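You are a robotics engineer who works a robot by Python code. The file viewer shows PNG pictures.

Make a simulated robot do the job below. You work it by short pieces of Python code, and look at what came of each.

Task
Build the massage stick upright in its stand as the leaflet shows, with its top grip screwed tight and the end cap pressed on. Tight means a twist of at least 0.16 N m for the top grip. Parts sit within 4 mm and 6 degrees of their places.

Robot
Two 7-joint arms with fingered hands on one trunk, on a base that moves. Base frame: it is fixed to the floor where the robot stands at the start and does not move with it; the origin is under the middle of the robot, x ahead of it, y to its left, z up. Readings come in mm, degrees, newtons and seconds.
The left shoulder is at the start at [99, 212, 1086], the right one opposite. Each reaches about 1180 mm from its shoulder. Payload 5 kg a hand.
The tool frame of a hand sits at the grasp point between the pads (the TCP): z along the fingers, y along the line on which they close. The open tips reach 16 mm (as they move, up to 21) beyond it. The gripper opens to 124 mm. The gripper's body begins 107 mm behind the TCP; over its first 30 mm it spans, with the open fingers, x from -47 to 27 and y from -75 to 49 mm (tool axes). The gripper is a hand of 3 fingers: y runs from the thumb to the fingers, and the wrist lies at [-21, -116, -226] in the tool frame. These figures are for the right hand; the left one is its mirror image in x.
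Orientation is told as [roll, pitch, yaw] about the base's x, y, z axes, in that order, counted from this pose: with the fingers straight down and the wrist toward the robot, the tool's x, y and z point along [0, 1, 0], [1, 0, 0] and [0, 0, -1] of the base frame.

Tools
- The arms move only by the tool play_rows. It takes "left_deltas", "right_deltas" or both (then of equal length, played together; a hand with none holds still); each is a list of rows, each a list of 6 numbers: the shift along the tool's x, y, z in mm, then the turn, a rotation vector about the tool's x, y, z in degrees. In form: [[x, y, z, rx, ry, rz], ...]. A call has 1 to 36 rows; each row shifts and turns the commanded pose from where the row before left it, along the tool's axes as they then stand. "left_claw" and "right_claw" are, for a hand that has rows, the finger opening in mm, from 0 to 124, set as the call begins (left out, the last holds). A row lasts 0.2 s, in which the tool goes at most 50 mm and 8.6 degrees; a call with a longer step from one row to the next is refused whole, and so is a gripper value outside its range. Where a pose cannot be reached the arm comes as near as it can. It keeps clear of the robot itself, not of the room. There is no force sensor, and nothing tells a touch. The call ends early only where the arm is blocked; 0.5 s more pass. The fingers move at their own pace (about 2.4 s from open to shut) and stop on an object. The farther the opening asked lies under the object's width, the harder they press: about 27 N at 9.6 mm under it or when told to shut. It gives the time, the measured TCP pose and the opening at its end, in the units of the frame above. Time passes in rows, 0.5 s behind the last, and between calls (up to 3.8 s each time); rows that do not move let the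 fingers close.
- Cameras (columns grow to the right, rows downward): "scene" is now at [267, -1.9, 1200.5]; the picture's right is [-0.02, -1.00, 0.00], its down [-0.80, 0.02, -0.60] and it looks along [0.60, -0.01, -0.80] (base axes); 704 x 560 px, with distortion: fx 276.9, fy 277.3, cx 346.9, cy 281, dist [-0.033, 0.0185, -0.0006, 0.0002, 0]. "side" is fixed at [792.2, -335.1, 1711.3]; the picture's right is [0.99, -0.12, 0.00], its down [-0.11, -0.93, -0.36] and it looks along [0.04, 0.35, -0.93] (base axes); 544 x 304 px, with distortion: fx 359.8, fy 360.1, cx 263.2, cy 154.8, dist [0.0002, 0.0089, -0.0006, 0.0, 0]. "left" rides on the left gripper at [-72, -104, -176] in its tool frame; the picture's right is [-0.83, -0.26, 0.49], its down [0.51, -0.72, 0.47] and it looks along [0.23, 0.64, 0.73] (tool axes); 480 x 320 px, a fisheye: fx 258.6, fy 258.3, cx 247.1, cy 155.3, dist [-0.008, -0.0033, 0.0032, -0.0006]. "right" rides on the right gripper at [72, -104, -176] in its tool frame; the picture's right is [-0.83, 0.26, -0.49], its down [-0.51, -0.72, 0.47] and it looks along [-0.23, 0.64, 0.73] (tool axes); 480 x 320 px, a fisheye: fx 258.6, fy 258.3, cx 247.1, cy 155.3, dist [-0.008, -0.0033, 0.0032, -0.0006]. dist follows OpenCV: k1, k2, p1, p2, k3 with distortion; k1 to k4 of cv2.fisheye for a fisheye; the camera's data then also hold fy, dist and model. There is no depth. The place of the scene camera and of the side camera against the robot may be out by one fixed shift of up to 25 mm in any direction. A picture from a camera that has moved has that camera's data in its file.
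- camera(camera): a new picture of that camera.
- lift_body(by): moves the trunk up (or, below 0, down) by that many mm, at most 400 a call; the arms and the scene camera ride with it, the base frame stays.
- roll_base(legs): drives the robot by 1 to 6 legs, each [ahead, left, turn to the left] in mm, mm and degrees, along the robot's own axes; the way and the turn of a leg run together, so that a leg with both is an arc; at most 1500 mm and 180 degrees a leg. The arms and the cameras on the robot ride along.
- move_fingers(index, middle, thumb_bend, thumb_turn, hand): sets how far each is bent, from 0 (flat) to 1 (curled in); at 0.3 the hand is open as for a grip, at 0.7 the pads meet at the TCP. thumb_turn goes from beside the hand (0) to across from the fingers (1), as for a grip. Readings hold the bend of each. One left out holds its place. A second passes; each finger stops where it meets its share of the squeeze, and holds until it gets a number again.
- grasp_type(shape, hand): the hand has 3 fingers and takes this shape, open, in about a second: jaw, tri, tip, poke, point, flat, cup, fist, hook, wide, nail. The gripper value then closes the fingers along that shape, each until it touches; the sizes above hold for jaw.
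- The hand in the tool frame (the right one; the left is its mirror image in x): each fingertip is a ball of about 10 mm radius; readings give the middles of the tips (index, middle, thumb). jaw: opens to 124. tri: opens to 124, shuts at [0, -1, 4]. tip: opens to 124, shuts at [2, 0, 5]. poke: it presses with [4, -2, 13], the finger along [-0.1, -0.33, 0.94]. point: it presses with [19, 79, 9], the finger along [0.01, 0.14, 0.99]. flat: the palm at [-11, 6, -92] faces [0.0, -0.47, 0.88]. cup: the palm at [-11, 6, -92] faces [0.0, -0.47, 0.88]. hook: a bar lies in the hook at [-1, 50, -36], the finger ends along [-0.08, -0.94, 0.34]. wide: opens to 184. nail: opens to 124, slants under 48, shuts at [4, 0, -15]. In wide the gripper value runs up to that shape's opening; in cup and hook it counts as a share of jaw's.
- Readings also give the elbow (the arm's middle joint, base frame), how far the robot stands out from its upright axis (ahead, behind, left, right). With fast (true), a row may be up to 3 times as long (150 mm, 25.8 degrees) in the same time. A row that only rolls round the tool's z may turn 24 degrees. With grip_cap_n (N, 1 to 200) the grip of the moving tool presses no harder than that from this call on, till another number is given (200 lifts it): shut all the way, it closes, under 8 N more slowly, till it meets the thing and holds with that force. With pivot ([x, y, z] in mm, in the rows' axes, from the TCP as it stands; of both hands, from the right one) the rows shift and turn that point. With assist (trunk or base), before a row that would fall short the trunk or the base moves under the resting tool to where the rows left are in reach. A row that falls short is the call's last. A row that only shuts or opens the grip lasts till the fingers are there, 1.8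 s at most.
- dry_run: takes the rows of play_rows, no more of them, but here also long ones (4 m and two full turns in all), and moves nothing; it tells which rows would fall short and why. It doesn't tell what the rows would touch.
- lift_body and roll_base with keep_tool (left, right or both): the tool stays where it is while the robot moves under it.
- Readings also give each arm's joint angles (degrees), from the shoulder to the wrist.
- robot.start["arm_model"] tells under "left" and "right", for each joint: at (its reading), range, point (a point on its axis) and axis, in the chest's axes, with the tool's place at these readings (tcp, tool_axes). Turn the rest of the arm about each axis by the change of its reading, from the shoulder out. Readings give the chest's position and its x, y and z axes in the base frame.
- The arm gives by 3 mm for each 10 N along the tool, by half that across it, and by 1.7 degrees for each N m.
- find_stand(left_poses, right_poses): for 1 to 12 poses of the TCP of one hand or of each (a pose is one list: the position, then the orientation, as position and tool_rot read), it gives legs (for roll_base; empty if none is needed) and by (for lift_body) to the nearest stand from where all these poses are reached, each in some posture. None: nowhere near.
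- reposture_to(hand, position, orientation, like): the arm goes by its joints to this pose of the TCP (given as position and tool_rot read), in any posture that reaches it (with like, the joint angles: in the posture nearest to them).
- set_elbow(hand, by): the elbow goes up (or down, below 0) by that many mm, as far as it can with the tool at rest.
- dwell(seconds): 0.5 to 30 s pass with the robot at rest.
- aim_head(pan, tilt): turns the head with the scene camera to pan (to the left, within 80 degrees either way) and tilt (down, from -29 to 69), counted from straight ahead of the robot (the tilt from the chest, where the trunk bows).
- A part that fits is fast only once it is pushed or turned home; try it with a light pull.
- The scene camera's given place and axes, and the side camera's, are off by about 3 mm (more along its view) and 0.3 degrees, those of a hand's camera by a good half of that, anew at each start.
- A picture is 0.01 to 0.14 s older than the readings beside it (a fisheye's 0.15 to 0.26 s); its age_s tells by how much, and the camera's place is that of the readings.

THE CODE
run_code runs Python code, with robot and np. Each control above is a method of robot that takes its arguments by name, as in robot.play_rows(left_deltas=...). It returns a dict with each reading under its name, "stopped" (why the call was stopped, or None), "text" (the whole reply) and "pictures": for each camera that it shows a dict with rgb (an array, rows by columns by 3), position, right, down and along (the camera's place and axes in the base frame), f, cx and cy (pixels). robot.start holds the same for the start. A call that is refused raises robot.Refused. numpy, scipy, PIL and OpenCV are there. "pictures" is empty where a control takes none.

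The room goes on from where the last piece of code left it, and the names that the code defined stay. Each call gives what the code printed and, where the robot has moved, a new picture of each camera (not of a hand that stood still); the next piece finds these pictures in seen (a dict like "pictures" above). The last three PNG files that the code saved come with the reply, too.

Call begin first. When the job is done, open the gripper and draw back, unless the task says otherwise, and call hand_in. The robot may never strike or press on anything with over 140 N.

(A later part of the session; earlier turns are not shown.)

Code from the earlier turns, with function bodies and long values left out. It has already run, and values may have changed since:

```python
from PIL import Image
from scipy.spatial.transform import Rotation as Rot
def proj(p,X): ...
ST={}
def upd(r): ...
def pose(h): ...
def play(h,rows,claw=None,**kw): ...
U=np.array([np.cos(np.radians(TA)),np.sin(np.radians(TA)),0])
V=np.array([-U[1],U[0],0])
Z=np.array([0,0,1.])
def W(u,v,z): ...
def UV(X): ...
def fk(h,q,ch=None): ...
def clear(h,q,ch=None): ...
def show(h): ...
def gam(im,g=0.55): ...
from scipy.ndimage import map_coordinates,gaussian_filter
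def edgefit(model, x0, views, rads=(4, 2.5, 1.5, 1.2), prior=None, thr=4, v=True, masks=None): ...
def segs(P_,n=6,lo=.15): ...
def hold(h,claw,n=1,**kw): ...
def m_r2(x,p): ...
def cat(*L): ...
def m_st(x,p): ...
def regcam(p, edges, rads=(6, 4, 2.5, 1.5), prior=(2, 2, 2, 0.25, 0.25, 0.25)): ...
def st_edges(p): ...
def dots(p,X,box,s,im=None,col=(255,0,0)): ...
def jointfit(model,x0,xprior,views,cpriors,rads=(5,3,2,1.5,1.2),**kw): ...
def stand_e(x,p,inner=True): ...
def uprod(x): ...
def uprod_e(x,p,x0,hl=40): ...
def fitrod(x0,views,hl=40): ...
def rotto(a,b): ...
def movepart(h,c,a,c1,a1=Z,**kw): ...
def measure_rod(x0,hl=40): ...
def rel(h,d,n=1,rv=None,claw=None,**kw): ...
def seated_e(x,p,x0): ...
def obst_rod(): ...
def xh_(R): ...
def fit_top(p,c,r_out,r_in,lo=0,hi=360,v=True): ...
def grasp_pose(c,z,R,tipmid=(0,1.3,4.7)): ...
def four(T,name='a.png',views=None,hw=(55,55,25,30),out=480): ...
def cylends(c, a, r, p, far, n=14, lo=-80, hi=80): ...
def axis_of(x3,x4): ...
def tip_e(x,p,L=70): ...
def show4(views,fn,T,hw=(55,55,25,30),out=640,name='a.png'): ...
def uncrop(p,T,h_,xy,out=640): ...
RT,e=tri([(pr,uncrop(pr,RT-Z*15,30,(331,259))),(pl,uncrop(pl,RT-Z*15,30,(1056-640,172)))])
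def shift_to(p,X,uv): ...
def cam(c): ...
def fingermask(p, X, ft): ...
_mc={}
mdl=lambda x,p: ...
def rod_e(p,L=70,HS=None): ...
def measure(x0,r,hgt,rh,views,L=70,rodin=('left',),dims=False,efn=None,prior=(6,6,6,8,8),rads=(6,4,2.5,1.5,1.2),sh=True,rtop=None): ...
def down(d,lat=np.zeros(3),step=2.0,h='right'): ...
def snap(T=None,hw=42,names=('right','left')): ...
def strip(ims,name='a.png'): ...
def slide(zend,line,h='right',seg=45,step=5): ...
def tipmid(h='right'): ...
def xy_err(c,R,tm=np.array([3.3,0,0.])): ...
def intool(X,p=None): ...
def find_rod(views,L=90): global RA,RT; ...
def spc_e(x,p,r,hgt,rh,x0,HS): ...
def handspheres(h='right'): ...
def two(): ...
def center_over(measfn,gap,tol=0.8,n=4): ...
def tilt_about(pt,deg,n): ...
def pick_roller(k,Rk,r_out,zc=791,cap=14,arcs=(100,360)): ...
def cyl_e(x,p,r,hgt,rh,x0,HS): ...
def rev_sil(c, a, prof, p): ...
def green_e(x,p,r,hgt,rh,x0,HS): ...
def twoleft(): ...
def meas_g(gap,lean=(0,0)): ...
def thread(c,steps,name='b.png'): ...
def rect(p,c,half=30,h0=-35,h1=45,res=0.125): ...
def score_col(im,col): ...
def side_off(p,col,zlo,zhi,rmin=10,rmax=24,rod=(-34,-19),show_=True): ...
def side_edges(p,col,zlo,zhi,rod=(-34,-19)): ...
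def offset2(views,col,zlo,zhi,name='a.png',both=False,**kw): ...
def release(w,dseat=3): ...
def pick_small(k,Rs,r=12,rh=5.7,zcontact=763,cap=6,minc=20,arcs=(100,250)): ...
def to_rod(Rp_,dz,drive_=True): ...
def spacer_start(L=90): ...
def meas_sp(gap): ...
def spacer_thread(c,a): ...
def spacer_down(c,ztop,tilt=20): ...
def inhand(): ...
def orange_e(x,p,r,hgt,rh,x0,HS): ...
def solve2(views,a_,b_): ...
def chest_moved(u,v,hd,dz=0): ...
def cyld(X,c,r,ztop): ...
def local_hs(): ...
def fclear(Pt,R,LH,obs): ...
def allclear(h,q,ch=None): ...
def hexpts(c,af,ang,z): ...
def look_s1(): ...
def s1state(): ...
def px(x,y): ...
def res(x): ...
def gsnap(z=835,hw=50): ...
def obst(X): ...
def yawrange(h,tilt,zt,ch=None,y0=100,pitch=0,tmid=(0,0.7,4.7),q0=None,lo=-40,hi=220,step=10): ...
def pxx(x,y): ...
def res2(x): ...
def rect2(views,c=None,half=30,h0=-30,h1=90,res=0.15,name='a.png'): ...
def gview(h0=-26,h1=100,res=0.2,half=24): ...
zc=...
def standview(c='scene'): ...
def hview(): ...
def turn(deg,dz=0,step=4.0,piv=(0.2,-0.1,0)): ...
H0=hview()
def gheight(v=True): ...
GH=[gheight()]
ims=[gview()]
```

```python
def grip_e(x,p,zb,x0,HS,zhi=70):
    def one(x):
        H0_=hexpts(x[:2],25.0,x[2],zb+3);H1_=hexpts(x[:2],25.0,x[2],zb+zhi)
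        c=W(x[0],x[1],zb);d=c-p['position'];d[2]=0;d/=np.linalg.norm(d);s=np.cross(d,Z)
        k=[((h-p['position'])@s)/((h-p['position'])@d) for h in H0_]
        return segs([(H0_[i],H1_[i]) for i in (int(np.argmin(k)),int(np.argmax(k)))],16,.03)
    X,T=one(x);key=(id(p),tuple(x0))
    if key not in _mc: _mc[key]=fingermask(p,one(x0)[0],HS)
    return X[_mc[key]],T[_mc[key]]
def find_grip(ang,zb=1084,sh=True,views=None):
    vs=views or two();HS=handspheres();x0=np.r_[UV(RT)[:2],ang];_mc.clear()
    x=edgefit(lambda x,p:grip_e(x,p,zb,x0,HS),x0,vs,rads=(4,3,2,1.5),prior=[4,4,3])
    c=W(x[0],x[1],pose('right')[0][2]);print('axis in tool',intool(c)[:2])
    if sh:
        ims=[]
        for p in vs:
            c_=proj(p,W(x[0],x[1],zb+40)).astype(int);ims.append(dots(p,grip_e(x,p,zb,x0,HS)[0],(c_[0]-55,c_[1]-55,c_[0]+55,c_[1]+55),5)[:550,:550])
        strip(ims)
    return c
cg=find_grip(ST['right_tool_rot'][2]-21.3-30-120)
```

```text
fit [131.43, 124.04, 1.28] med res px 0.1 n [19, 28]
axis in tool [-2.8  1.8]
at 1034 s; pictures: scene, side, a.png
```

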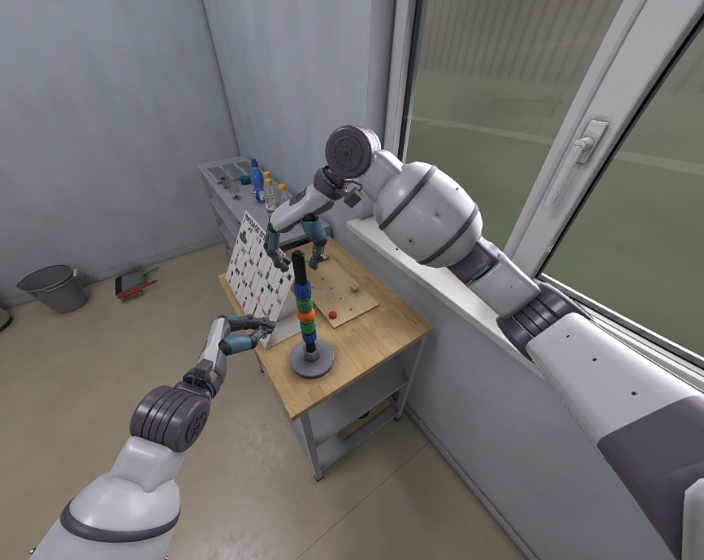

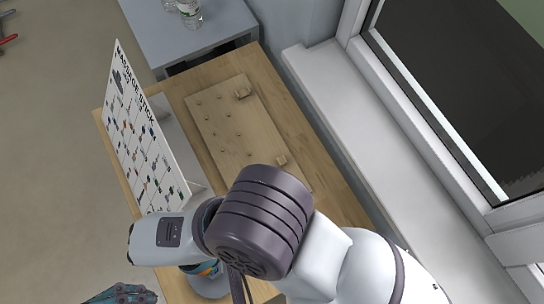

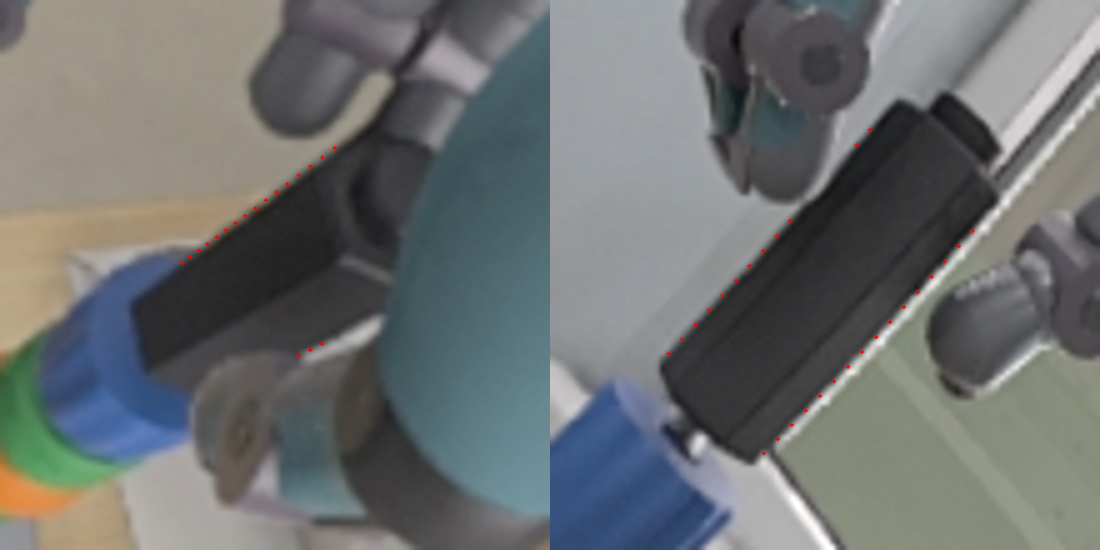

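```python
SX=[131.7,125.8,7.5]
def stand_angle(p=None,sh=False):
    p=p or cam('left')
    def m(x,p):
        O=hexpts(x[:2],44.5,x[2],817.5);B=hexpts(x[:2],44.5,x[2],790);I=hexpts(x[:2],28.5,x[2],817.5);c=W(x[0],x[1],817.5);d=p['position']-c;d[2]=0;d/=np.linalg.norm(d);L_=[]
        for i in range(6):
            j=(i+1)%6;n=((O[i]+O[j])/2-c)/22.25
            if n@d>0.2: L_+=[(I[i],I[j]),(O[i],O[j])]
            if (O[i]-c)@d/25.7>-0.45: L_.append((O[i]-Z*2,B[i]))
        return segs(L_,8,.15)
    X0=np.array(SX,float);n0=len(m(X0,p)[0])
    def mm(x,p):
        X,T=m(X0,p);c0=W(X0[0],X0[1],0);M=Rot.from_euler('z',x[2]-X0[2],degrees=True).as_matrix()
        return (X-c0)@M.T+W(x[0],x[1],0),T@M.T
    x=edgefit(mm,X0,[p],rads=(3,2.5,2,1.5),prior=[4,4,15],v=False);SX[:]=x
    if sh:
        c_=proj(p,W(x[0],x[1],805)).astype(int);return dots(p,mm(x,p)[0],(c_[0]-30,c_[1]-30,c_[0]+30,c_[1]+30),10.5)[:630,:630]
    return x[2]
im=stand_angle(sh=True);print(SX);SA0=SX[2]
AXIS=W(131.4,123.8,0)
def recentre(gain=0.8,dz=0):
    P_=pose('right')[0];d=AXIS-P_;d[2]=0;down(dz if dz else 0.01,d*gain,step=2)
recentre()
def stroke(cap=15,pre=1.2,parts=(30,30),chk=True):
    hold('right',28,1);hold('right',0,2,grip_cap_n=cap)
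    for i,dg in enumerate(parts):
        turn(dg,dz=pre if i==0 else 0.2)
        if chk:
            robot.dwell(seconds=0.5);a_=stand_angle();print('   stand',round(a_-SA0,1))
            if abs(a_-SA0)>7: print('STAND TURNS');return False
    GH.append(gheight());return True
ok=stroke()
Image.fromarray(np.hstack([im,gview(),stand_angle(sh=True)])).save('a.png')
```

```text
[np.float64(131.74767574470133), np.float64(125.1808720906703), np.float64(7.922637776871627)]
down 0.01 err uvz [0.  1.3 0.6] at [ 131.4  124.5 1141.7] [0.2, -0.1, 166.1] w 42.4
w 28.0 [[11.3, 23.9, 4.6], [-12.0, 23.0, 5.0], [-0.5, -24.6, 3.5]]
w 18.7 [[12.4, 20.3, 5.0], [-11.8, 18.8, 5.7], [-0.1, -20.9, 4.2]]
turn 30 -> 29.8 [ 131.2  123.6 1140.4] [0.4, -0.3, 136.2] w 17.1 [[13.3, 18.9, 5.0], [-12.8, 17.2, 4.3], [0.2, -20.2, 4.0]] None
   stand 0.2
turn 30 -> 30.2 [ 131.2  124.  1140.3] [0.4, 0.0, 106.0] w 17.5 [[11.2, 19.8, 4.9], [-13.0, 16.4, 4.3], [-0.1, -19.9, 3.1]] None
   stand 0.2
top 73.23 blue bottom -58.27  diff 131.50
at 1042 s; pictures: scene, right, side, a.png
```

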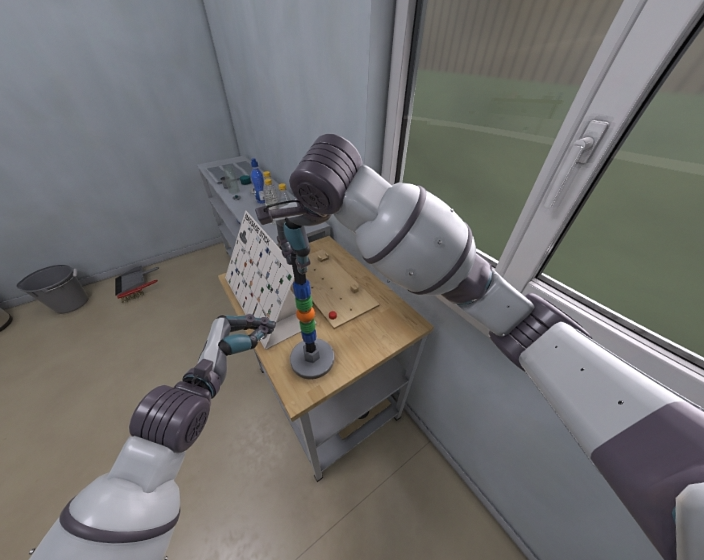

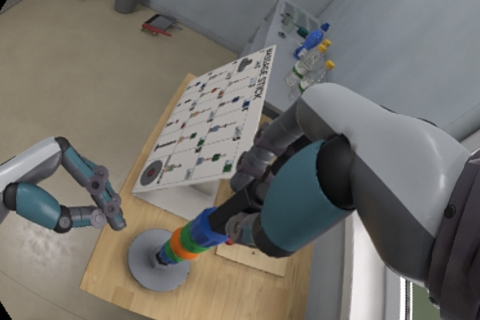

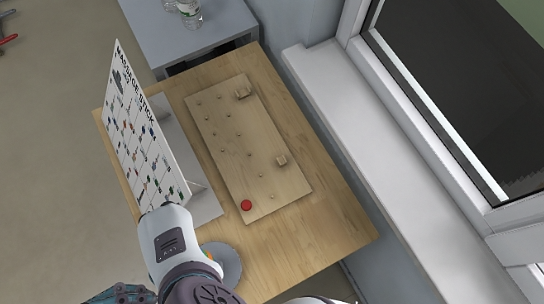

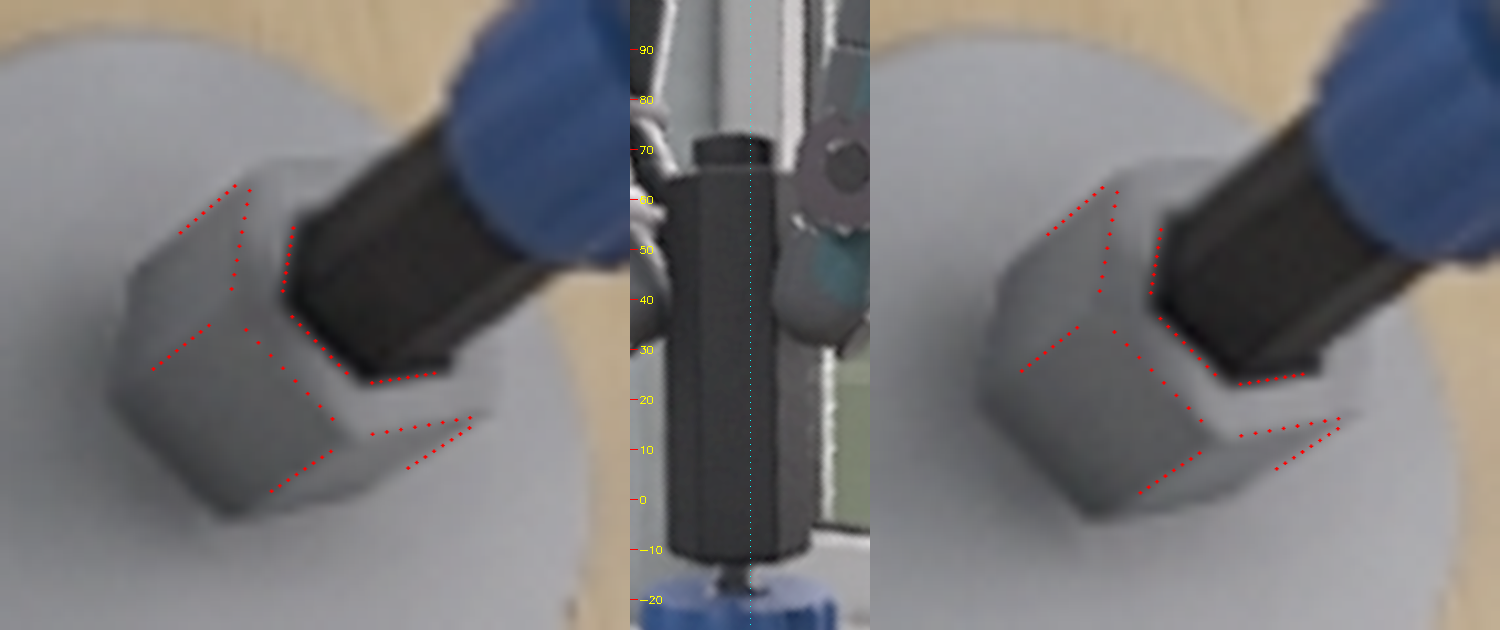

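```python
AXIS=W(131.6,122.6,0);TOT=[126]
def back(up=1.2):
    down(-up,step=1.2);hold('right',27,1);hold('right',42,1);robot.dwell(seconds=0.5);h_=gheight()
    y=ST['right_tool_rot'][2];turn(-(166-y),step=6);recentre(0.6);return h_
HH=[(66,132.41)]
ims=[]
for i in range(3):
    HH.append((TOT[0],back()));ims.append(gview())
    ok=stroke()
    if not ok: break
    TOT[0]+=60
print(HH)
Image.fromarray(np.hstack(ims+[gview()])).save('a.png')
```

```text
down -1.2 err uvz [-0.3 -0.7 -1. ] at [ 130.9  123.3 1140.5] [0.3, 0.0, 106.3] w 17.7
w 25.9 [[12.5, 22.9, 5.6], [-13.6, 21.1, 4.4], [-0.2, -25.2, 3.9]]
w 39.4 [[12.5, 30.9, 5.8], [-11.4, 30.6, 5.0], [-0.5, -31.5, 4.7]]
top 73.38 blue bottom -59.06  diff 132.44
turn -59.900000000000006 -> -60.1 [ 131.3  125.5 1140.7] [0.2, -0.2, 166.2] w 39.4 [[12.5, 30.9, 5.8], [-11.4, 30.6, 5.0], [-0.5, -31.5, 4.7]] None
down 0.01 err uvz [-0.4 -1.   0.6] at [ 131.1  122.7 1141.3] [-0.1, -0.1, 165.9] w 39.4
w 27.0 [[12.4, 22.6, 4.6], [-12.0, 23.7, 5.0], [-0.5, -24.6, 5.1]]
w 20.2 [[13.5, 19.8, 5.6], [-12.6, 16.5, 4.0], [-0.1, -20.1, 3.3]]
turn 30 -> 29.8 [ 131.1  122.7 1140.6] [0.3, -0.5, 136.1] w 17.2 [[11.7, 18.8, 4.5], [-12.6, 15.9, 4.4], [-1.0, -19.8, 3.4]] None
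   stand 0.3
turn 30 -> 30.2 [ 131.2  122.8 1140.2] [0.6, -0.1, 105.9] w 18.6 [[13.1, 18.5, 4.7], [-11.7, 15.9, 4.3], [0.6, -20.2, 2.7]] None
   stand 0.2
top 73.27 blue bottom -58.66  diff 131.92
down -1.2 err uvz [ 0.5 -0.2 -0.8] at [ 131.6  122.7 1140.6] [0.5, -0.1, 106.0] w 17.7
w 26.1 [[13.3, 23.4, 5.9], [-12.2, 21.6, 3.6], [-1.0, -25.6, 3.5]]
w 39.0 [[12.1, 30.7, 5.6], [-12.0, 30.8, 5.1], [0.4, -31.7, 4.2]]
top 73.13 blue bottom -59.06  diff 132.19
turn -60.099999999999994 -> -60.3 [ 130.9  121.6 1141.7] [0.1, -0.5, 166.2] w 39.0 [[12.1, 30.7, 5.6], [-12.0, 30.8, 5.1], [0.4, -31.7, 4.2]] None
down 0.01 err uvz [-0.6  1.8 -0.2] at [ 130.7  124.  1141.5] [0.3, -0.3, 166.0] w 39.0
w 26.8 [[12.8, 21.9, 3.9], [-12.5, 19.7, 3.7], [-0.2, -20.2, 3.3]]
w 22.0 [[12.3, 20.4, 5.5], [-13.4, 17.9, 3.3], [-0.5, -17.3, 3.2]]
turn 30 -> 30.1 [ 132.1  122.3 1140.1] [0.4, -0.2, 135.9] w 21.7 [[12.3, 20.4, 5.5], [-13.4, 17.9, 3.3], [0.2, -18.7, 2.3]] None
   stand 0.3
turn 30 -> 29.9 [ 130.6  123.9 1141. ] [0.1, -0.1, 106.0] w 21.0 [[12.3, 20.4, 5.5], [-13.4, 17.9, 3.3], [-0.1, -18.0, 3.2]] None
   stand 0.2
top 72.70 blue bottom -58.55  diff 131.24
down -1.2 err uvz [-0.5 -1.2 -1.5] at [ 130.2  122.7 1140.7] [0.1, -0.2, 106.2] w 20.3
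w 26.0 [[11.8, 22.8, 5.0], [-12.4, 20.8, 3.6], [0.1, -21.7, 3.4]]
w 41.8 [[12.1, 30.9, 5.3], [-13.2, 30.2, 4.1], [0.2, -30.9, 3.2]]
top 72.91 blue bottom -59.21  diff 132.12
turn -60.0 -> -60.0 [ 132.3  123.  1142. ] [0.1, -0.3, 166.0] w 42.4 [[12.1, 30.9, 5.3], [-13.2, 30.2, 4.1], [0.2, -30.9, 3.2]] None
down 0.01 err uvz [ 0.2  0.  -0.3] at [ 132.1  122.8 1141.7] [0.1, -0.3, 166.0] w 42.4
w 27.2 [[11.8, 22.2, 5.3], [-13.7, 24.2, 4.7], [0.9, -24.0, 3.3]]
w 20.1 [[12.5, 20.3, 5.6], [-12.6, 15.8, 3.9], [0.1, -21.6, 3.3]]
turn 30 -> 29.7 [ 130.3  122.3 1142.3] [0.5, -0.3, 136.2] w 18.5 [[12.0, 19.4, 5.4], [-13.5, 14.8, 3.8], [0.6, -19.9, 3.2]] None
   stand 0.1
turn 30 -> 30.3 [ 133.   123.  1141.2] [0.1, 0.0, 105.9] w 18.4 [[12.4, 18.9, 5.5], [-13.5, 14.8, 3.8], [1.7, -21.1, 3.2]] None
   stand 0.3
top 72.70 blue bottom -58.72  diff 131.41
[(66, 132.41), (126, 132.4449189446528), (186, 132.19198176931772), (246, 132.11987494972024)]
at 1085 s; pictures: scene, side, a.png
```

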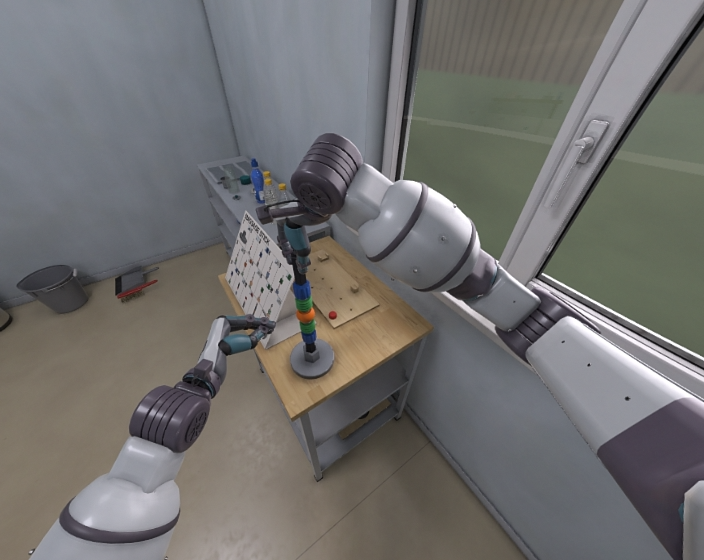

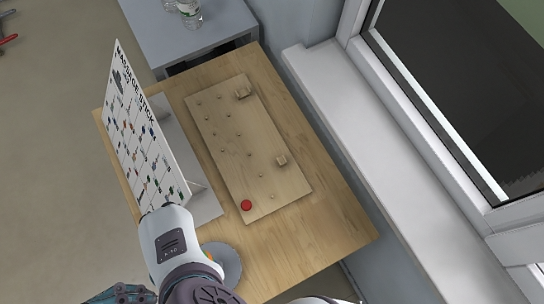

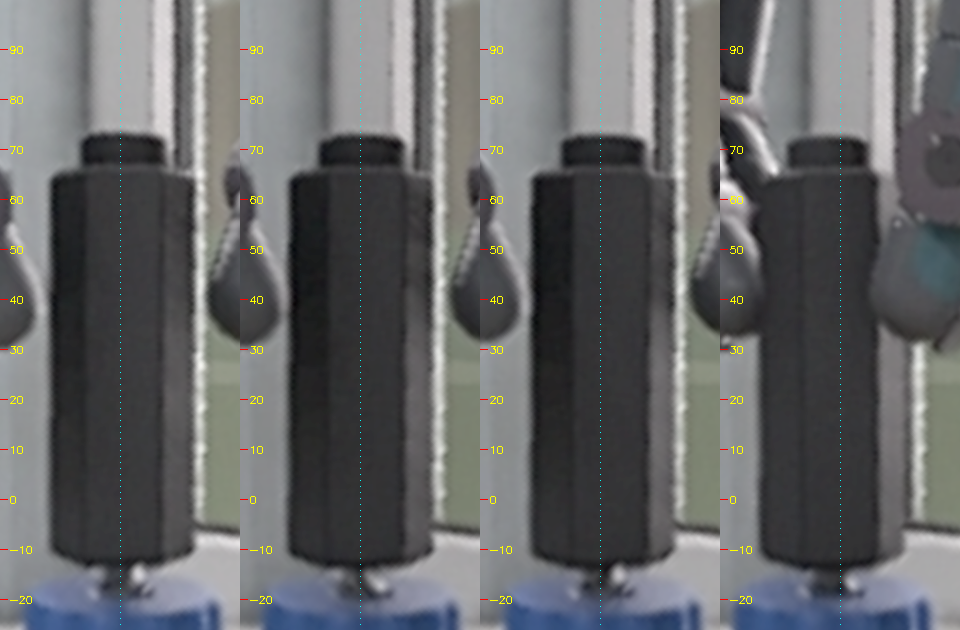

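```python
import io,contextlib
AXIS=W(132.3,121.8,0)
def cycles(n,**kw):
    ims=[];ok=True
    for i in range(n):
        buf=io.StringIO()
        with contextlib.redirect_stdout(buf):
            h_=back();HH.append((TOT[0],round(h_,2)));top_=buf.getvalue().split('top ')[1][:5]
            ok=stroke(**kw)
        L_=buf.getvalue().strip().split('\n')
        print(TOT[0],'top',top_,'|',[l.strip() for l in L_ if 'stand' in l.lower()],[l for l in L_ if l.startswith('turn')][-1][:150])
        ims.append(gview())
        if not ok: break
        TOT[0]+=60
    Image.fromarray(np.hstack(ims)).save('a.png');return ok
ok=cycles(6)
```

```text
306 top 72.76 | ['stand 0.3', 'stand 0.2'] turn 30 -> 30.0 [ 132.4  122.8 1141.5] [0.2, 0.1, 105.9] w 17.1 [[11.4, 18.1, 4.6], [-11.7, 15.4, 2.8], [-0.2, -21.0, 2.8]] None
366 top 72.51 | ['stand 0.3', 'stand 0.4'] turn 30 -> 29.9 [ 133.3  121.8 1142.1] [0.6, -0.2, 105.9] w 22.4 [[11.8, 21.8, 3.5], [-13.8, 19.3, 4.1], [0.4, -17.6, 2.3]] None
426 top 72.36 | ['stand 0.0', 'stand 0.2'] turn 30 -> 30.3 [ 132.4  120.9 1141.4] [0.4, -0.4, 106.0] w 20.6 [[11.7, 18.7, 3.7], [-13.2, 17.3, 3.9], [-0.2, -20.1, 3.7]] None
486 top 72.24 | ['stand 0.2', 'stand 0.2'] turn 30 -> 30.2 [ 131.9  122.5 1142.2] [0.4, 0.1, 105.8] w 19.3 [[13.2, 18.6, 5.5], [-12.2, 17.9, 5.7], [0.2, -19.5, 3.0]] None
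546 top 71.91 | ['stand 0.4', 'stand 0.4'] turn 30 -> 30.2 [ 132.1  122.6 1144.2] [0.5, -0.2, 106.0] w 18.2 [[11.8, 19.4, 4.3], [-11.6, 16.9, 5.6], [0.5, -19.7, 4.1]] None
606 top 71.75 | ['stand 0.2', 'stand 0.2'] turn 30 -> 30.0 [ 131.1  122.6 1144.2] [0.4, -0.1, 106.0] w 17.4 [[11.4, 17.6, 5.1], [-12.3, 15.9, 4.4], [0.7, -21.4, 3.0]] None
at 1172 s; pictures: scene, side, a.png
```

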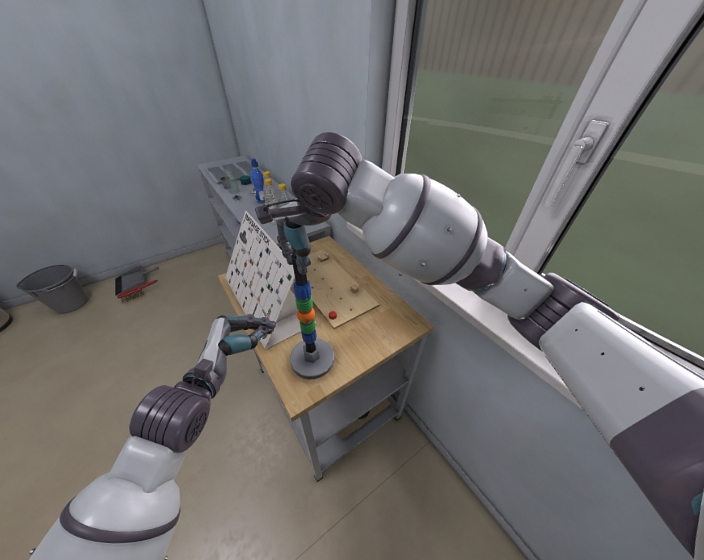

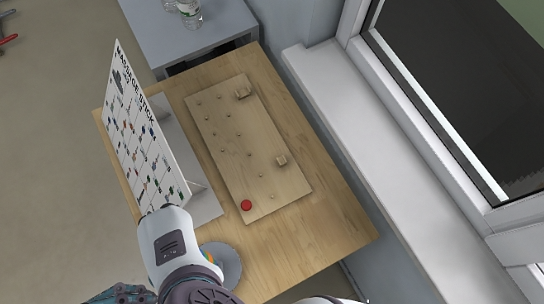

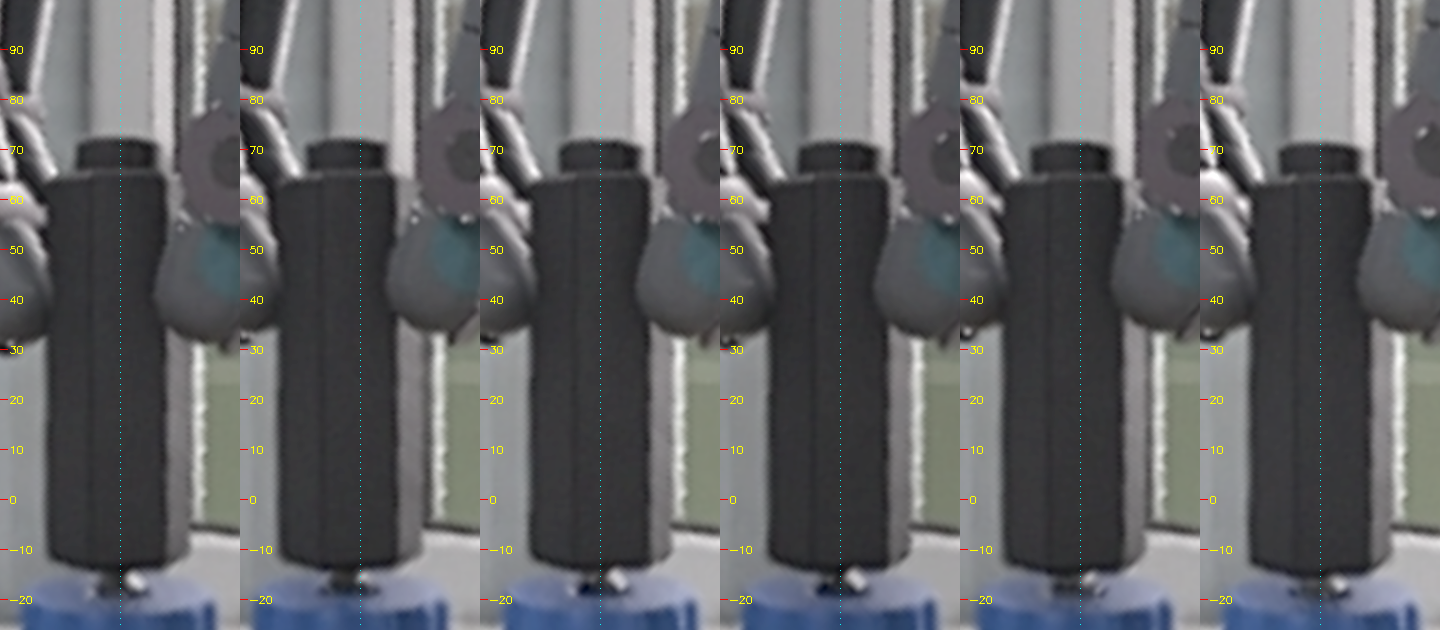

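```python
show('right')
ZT=[1140.0]
def back(up=0.8):
    down(-up,step=1.2);hold('right',27,1);hold('right',42,1);robot.dwell(seconds=0.5);h_=gheight()
    y=ST['right_tool_rot'][2];turn(-(166-y),step=6);recentre(0.6,dz=max(0.01,0.7*(pose('right')[0][2]-ZT[0])));ZT[0]-=0.2
    w=clear('right',np.array(ST['right_joint angles'],float));assert w[0]>35,w
    return h_
ok=cycles(6);show('right')
```

```text
right UV [ 131.1  122.6 1144.2] [  0.4  -0.1 106. ] w 17.4 j [ 69.  30. -53. 117.  44. -94.  45.] elb [ 413. -285. 1169.] (73, 'wall', 'upper') t 1171.0
666 top 71.56 | ['stand 0.4', 'stand 0.6'] turn 30 -> 30.2 [ 131.4  121.4 1141.2] [0.5, -0.4, 106.0] w 20.0 [[13.2, 18.0, 4.6], [-12.8, 18.0, 4.5], [-1.1, -20.0, 2.9]] None
726 top 71.32 | ['stand 0.4', 'stand 0.3'] turn 30 -> 29.8 [ 132.9  121.4 1140.3] [0.6, -0.1, 106.1] w 18.4 [[12.3, 19.7, 4.6], [-12.7, 16.5, 4.7], [-0.2, -20.2, 2.4]] None
786 top 71.07 | ['stand 0.4', 'stand 0.4'] turn 30 -> 30.3 [ 132.7  121.2 1138.7] [0.2, -0.2, 105.9] w 19.4 [[11.8, 18.9, 4.6], [-11.9, 17.6, 3.9], [0.0, -20.1, 3.1]] None
846 top 70.94 | ['stand 0.2', 'stand 0.0'] turn 30 -> 30.2 [ 132.8  121.  1138.4] [0.3, 0.1, 105.6] w 19.7 [[12.1, 18.6, 4.1], [-12.8, 16.9, 3.6], [-0.5, -19.7, 3.5]] None
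906 top 70.67 | ['stand 0.1', 'stand 0.2'] turn 30 -> 30.0 [ 132.1  121.2 1137. ] [0.5, -0.4, 106.1] w 20.1 [[12.9, 18.6, 5.1], [-12.8, 18.8, 3.7], [-0.7, -20.0, 2.6]] None
966 top 70.42 | ['stand 0.3', 'stand 0.2'] turn 30 -> 29.9 [ 132.9  121.3 1137.7] [0.3, -0.2, 106.1] w 20.4 [[12.4, 18.5, 5.9], [-12.9, 17.6, 4.0], [0.0, -20.0, 3.3]] None
right UV [ 132.9  121.3 1137.7] [  0.3  -0.2 106.1] w 20.4 j [ 72.  32. -58. 117.  46. -90.  48.] elb [ 430. -290. 1189.] (56, 'wall', 'upper') t 1258.5
at 1259 s; pictures: scene, right, side, a.png
```

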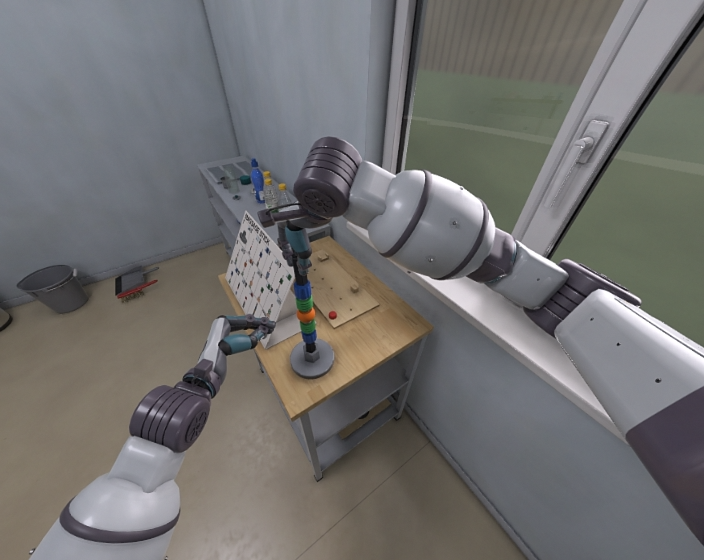

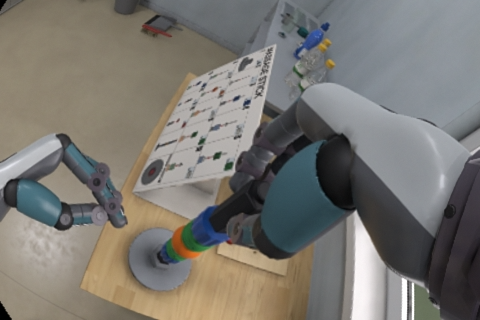

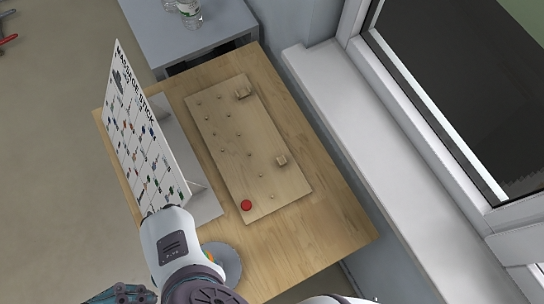

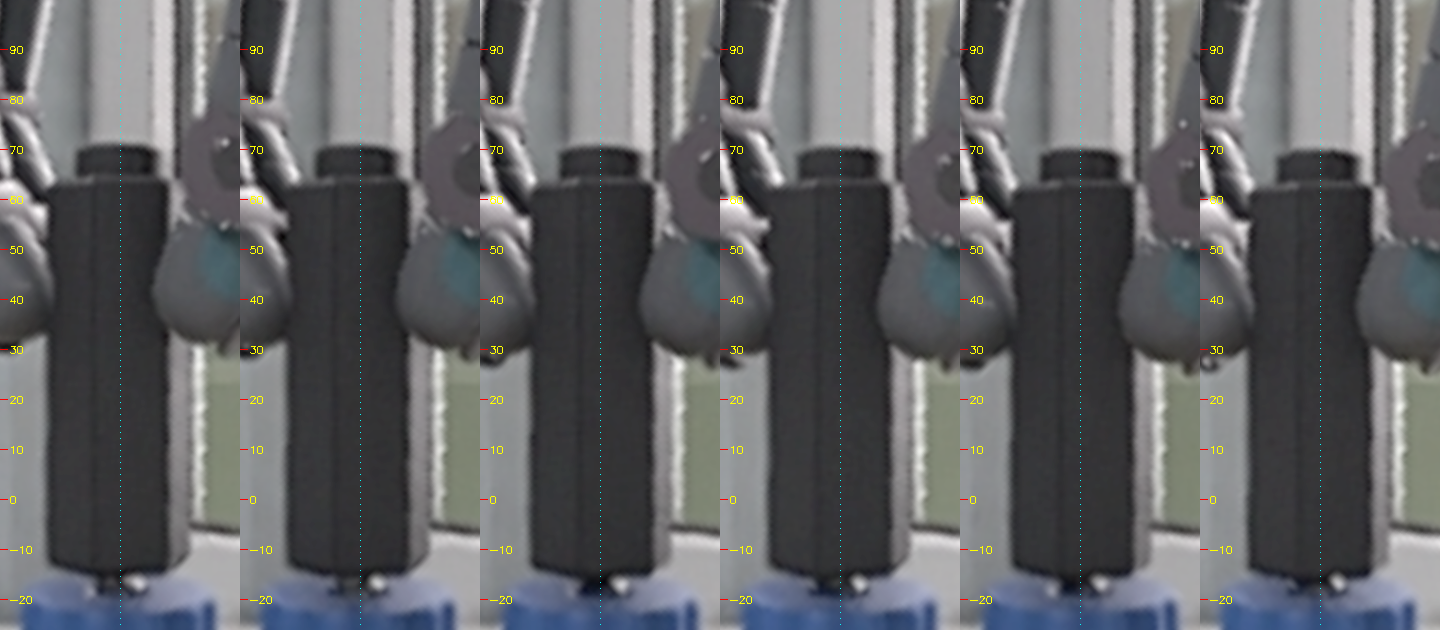

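```python
h_=back()
upd(robot.set_elbow(hand='right',by=-55));show('right');recentre(0.6)
ok=stroke()
if ok:
    TOT[0]+=60;ok=cycles(4)
show('right')
```

```text
down -0.8 err uvz [ 0.6 -0.4 -0.4] at [ 133.5  120.9 1138.1] [0.5, -0.2, 106.2] w 20.4
w 27.2 [[12.9, 22.1, 4.7], [-12.2, 22.2, 4.1], [0.0, -23.4, 3.5]]
w 38.8 [[12.5, 31.9, 4.6], [-12.2, 31.0, 4.5], [-1.2, -31.1, 4.0]]
top 70.21 blue bottom -59.14  diff 129.36
turn -59.900000000000006 -> -59.7 [ 131.4  122.5 1138.8] [-0.2, -0.3, 165.8] w 39.1 [[12.5, 31.9, 4.6], [-12.2, 31.0, 4.5], [-1.2, -31.1, 4.0]] None
down 0.01 err uvz [0.9 0.2 0. ] at [ 132.8  122.3 1138.8] [-0.2, -0.3, 165.7] w 39.1
right UV [ 133.   122.3 1138.7] [  0.   -0.4 165.7] w 39.1 j [ 68.  29. -46. 103.  80. -85. -21.] elb [ 407. -288. 1159.] (77, 'wall', 'upper') t 1266.5
down 0.01 err uvz [ 0.4 -0.5 -0.8] at [ 133.   121.5 1137.9] [-0.2, -0.4, 165.8] w 39.1
w 27.3 [[11.5, 23.7, 4.8], [-12.2, 23.4, 4.7], [-0.4, -24.5, 4.1]]
w 19.4 [[12.9, 20.7, 5.3], [-12.5, 19.8, 4.1], [0.2, -18.9, 3.2]]
turn 30 -> 29.9 [ 131.9  120.2 1136.6] [0.3, -0.3, 135.9] w 19.7 [[12.3, 19.7, 5.7], [-11.8, 18.9, 4.4], [0.2, -18.9, 3.2]] None
   stand 0.0
turn 30 -> 30.0 [ 131.   120.4 1138.3] [0.5, -0.2, 105.9] w 19.7 [[12.3, 19.7, 5.7], [-11.8, 18.9, 4.4], [0.2, -18.9, 3.2]] None
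   stand 0.0
top 69.83 blue bottom -58.50  diff 128.33
1086 top 70.03 | ['stand 0.3', 'stand 0.3'] turn 30 -> 30.1 [ 132.2  122.  1136.8] [0.1, -0.2, 105.8] w 19.2 [[12.4, 18.8, 5.5], [-12.1, 16.6, 4.0], [-0.4, -19.1, 3.2]] None
1146 top 69.80 | ['stand 0.2', 'stand 0.4'] turn 30 -> 29.7 [ 132.4  122.9 1137.8] [0.3, -0.4, 106.1] w 17.2 [[11.5, 18.4, 5.2], [-12.5, 17.0, 3.4], [-0.1, -19.4, 3.4]] None
1206 top 69.65 | ['stand 0.1', 'stand 0.2'] turn 30 -> 29.8 [ 132.8  121.9 1137.2] [0.2, -0.1, 105.8] w 15.7 [[12.0, 18.7, 5.1], [-11.4, 17.7, 4.8], [0.1, -19.9, 4.3]] None
1266 top 69.45 | ['stand 0.5', 'stand 0.5'] turn 30 -> 30.1 [ 133.6  122.1 1136.1] [0.5, -0.1, 105.7] w 19.9 [[11.7, 18.9, 5.0], [-11.5, 17.0, 3.9], [0.4, -20.1, 3.5]] None
right UV [ 133.6  122.1 1136.1] [  0.5  -0.1 105.7] w 19.9 j [ 67.  29. -52. 117.  43. -94.  44.] elb [ 409. -288. 1156.] (78, 'wall', 'upper') t 1332.7
at 1334 s; pictures: scene, side, a.png
```

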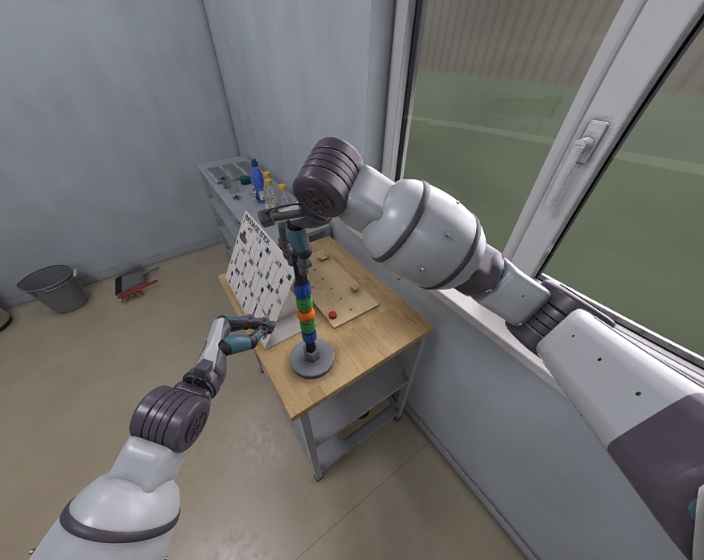

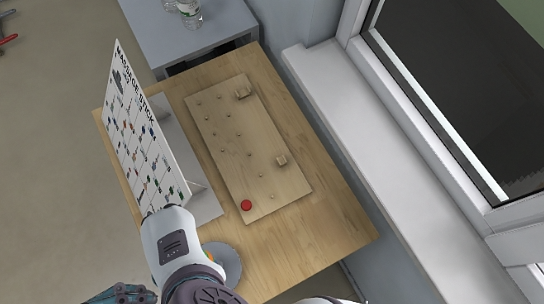

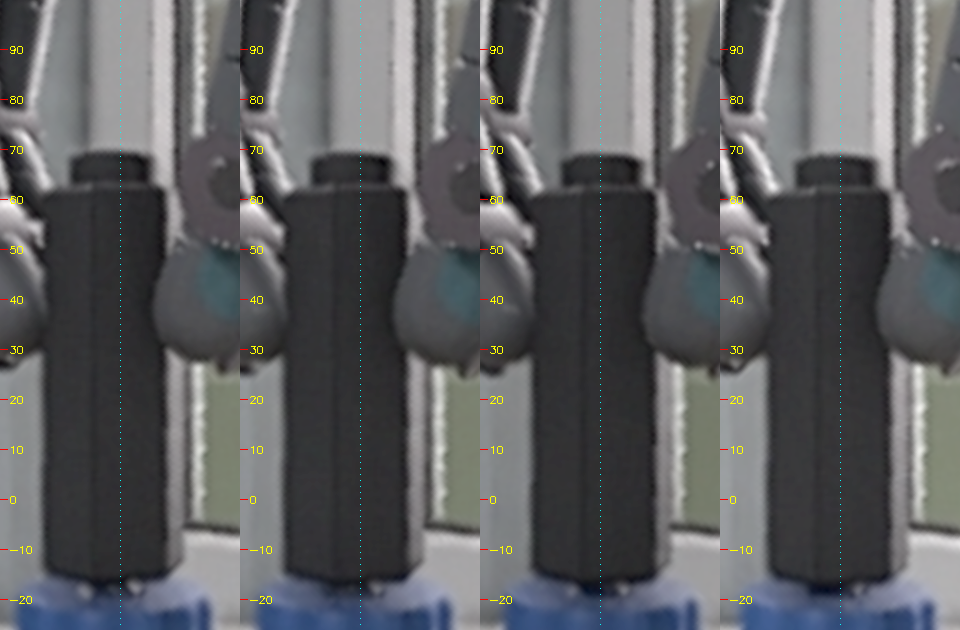

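```python
def stroke(cap=15,pre=1.0,parts=(15,15,15,15),chk=True):
    hold('right',28,1);hold('right',0,2,grip_cap_n=cap)
    for i,dg in enumerate(parts):
        turn(dg,dz=pre if i==0 else 0.07)
        if chk:
            robot.dwell(seconds=0.5);a_=stand_angle();print('   stand',round(a_-SA0,1))
            if abs(a_-SA0)>2.5: print('STAND TURNS');return False
    return True
ok=cycles(4);print(ok);show('right')
```

```text
1326 top 69.18 | ['stand 0.2', 'stand 0.3', 'stand 0.1', 'stand 0.3'] turn 15 -> 14.9 [ 133.2  121.3 1136.8] [0.6, -0.3, 106.1] w 19.9 [[11.1, 17.9, 4.5], [-12.4, 17.9, 4.9], [0.0, -21.2, 2.7]] None
1386 top 69.02 | ['stand 0.3', 'stand 0.2', 'stand 0.2', 'stand 0.0'] turn 15 -> 14.8 [ 131.2  122.  1136.4] [0.6, 0.0, 106.1] w 15.9 [[13.9, 17.6, 5.1], [-12.7, 17.9, 5.6], [0.0, -21.7, 4.0]] None
1446 top 68.79 | ['stand 0.1', 'stand 0.0', 'stand 0.1', 'stand 0.0'] turn 15 -> 15.0 [ 132.8  121.1 1136.4] [0.3, -0.1, 106.5] w 20.4 [[11.9, 14.8, 2.4], [-11.0, 22.4, 5.3], [-1.9, -18.5, 3.2]] None
1506 top 68.71 | ['stand 0.0', 'stand 0.1', 'stand 0.1', 'stand 0.1'] turn 15 -> 15.4 [ 131.9  122.2 1137.5] [0.4, -0.3, 106.4] w 17.3 [[12.3, 16.6, 3.6], [-13.8, 19.7, 5.0], [1.0, -19.2, 4.2]] None
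True
right UV [ 131.9  122.2 1137.5] [  0.4  -0.3 106.4] w 17.3 j [ 69.  31. -55. 117.  45. -92.  46.] elb [ 418. -288. 1172.] (67, 'wall', 'upper') t 1397.9
at 1399 s; pictures: scene, side, a.png
```

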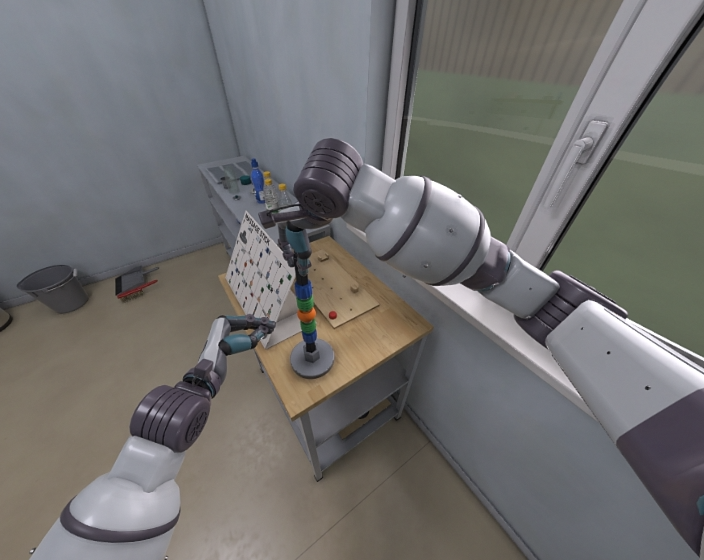

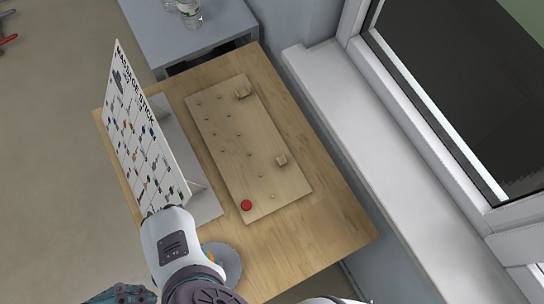

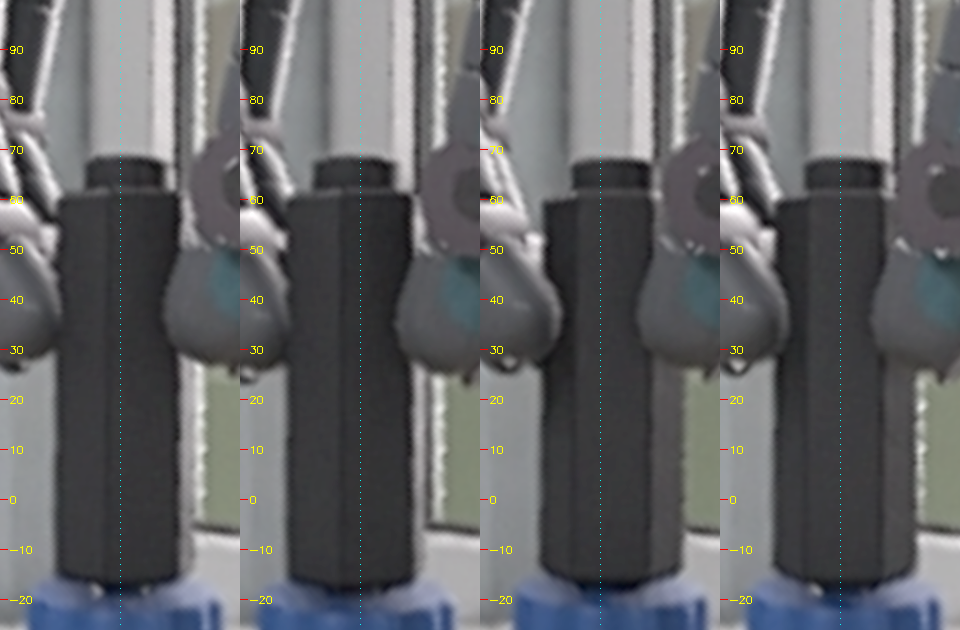

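```python
def yawfk():
    q=np.array(ST['right_joint angles'],float);R=fk('right',q)[1];return float(np.degrees(np.arctan2(R[1,1],R[0,1])))
print(ST['right_tool_rot'],ST['right_joint angles'],yawfk())
hold('right',27,2);print(ST['right_tool_rot'],ST['right_joint angles'],yawfk())
hold('right',42,2);print(ST['right_tool_rot'],ST['right_joint angles'],yawfk())
robot.dwell(seconds=0.5);gheight()
cg=find_grip(10,zb=1079)
Image.fromarray(gview(h0=-30,h1=75,res=0.11,half=26)).save('b.png')
```

```text
[0.4, -0.3, 106.4] [69.4, 30.8, -54.9, 117.2, 44.7, -91.7, 45.6] 106.29702545649285
w 27.2 [[11.7, 22.7, 5.2], [-13.3, 23.0, 5.2], [-0.1, -25.8, 3.7]]
[0.2, -0.2, 105.8] [69.4, 30.7, -55.0, 117.2, 44.4, -92.0, 46.0] 105.84507258985052
w 40.0 [[12.1, 29.9, 5.6], [-11.7, 29.7, 4.6], [0.3, -32.6, 4.3]]
[0.2, -0.2, 105.8] [69.4, 30.7, -55.0, 117.2, 44.4, -92.0, 46.0] 105.84507258985052
top 68.74 blue bottom -59.22  diff 127.97
fit [134.79, 126.02, 7.36] med res px 0.23 n [28, 31]
axis in tool [-1.9  5. ]
at 1403 s; pictures: scene, right, side, a.png, b.png
```

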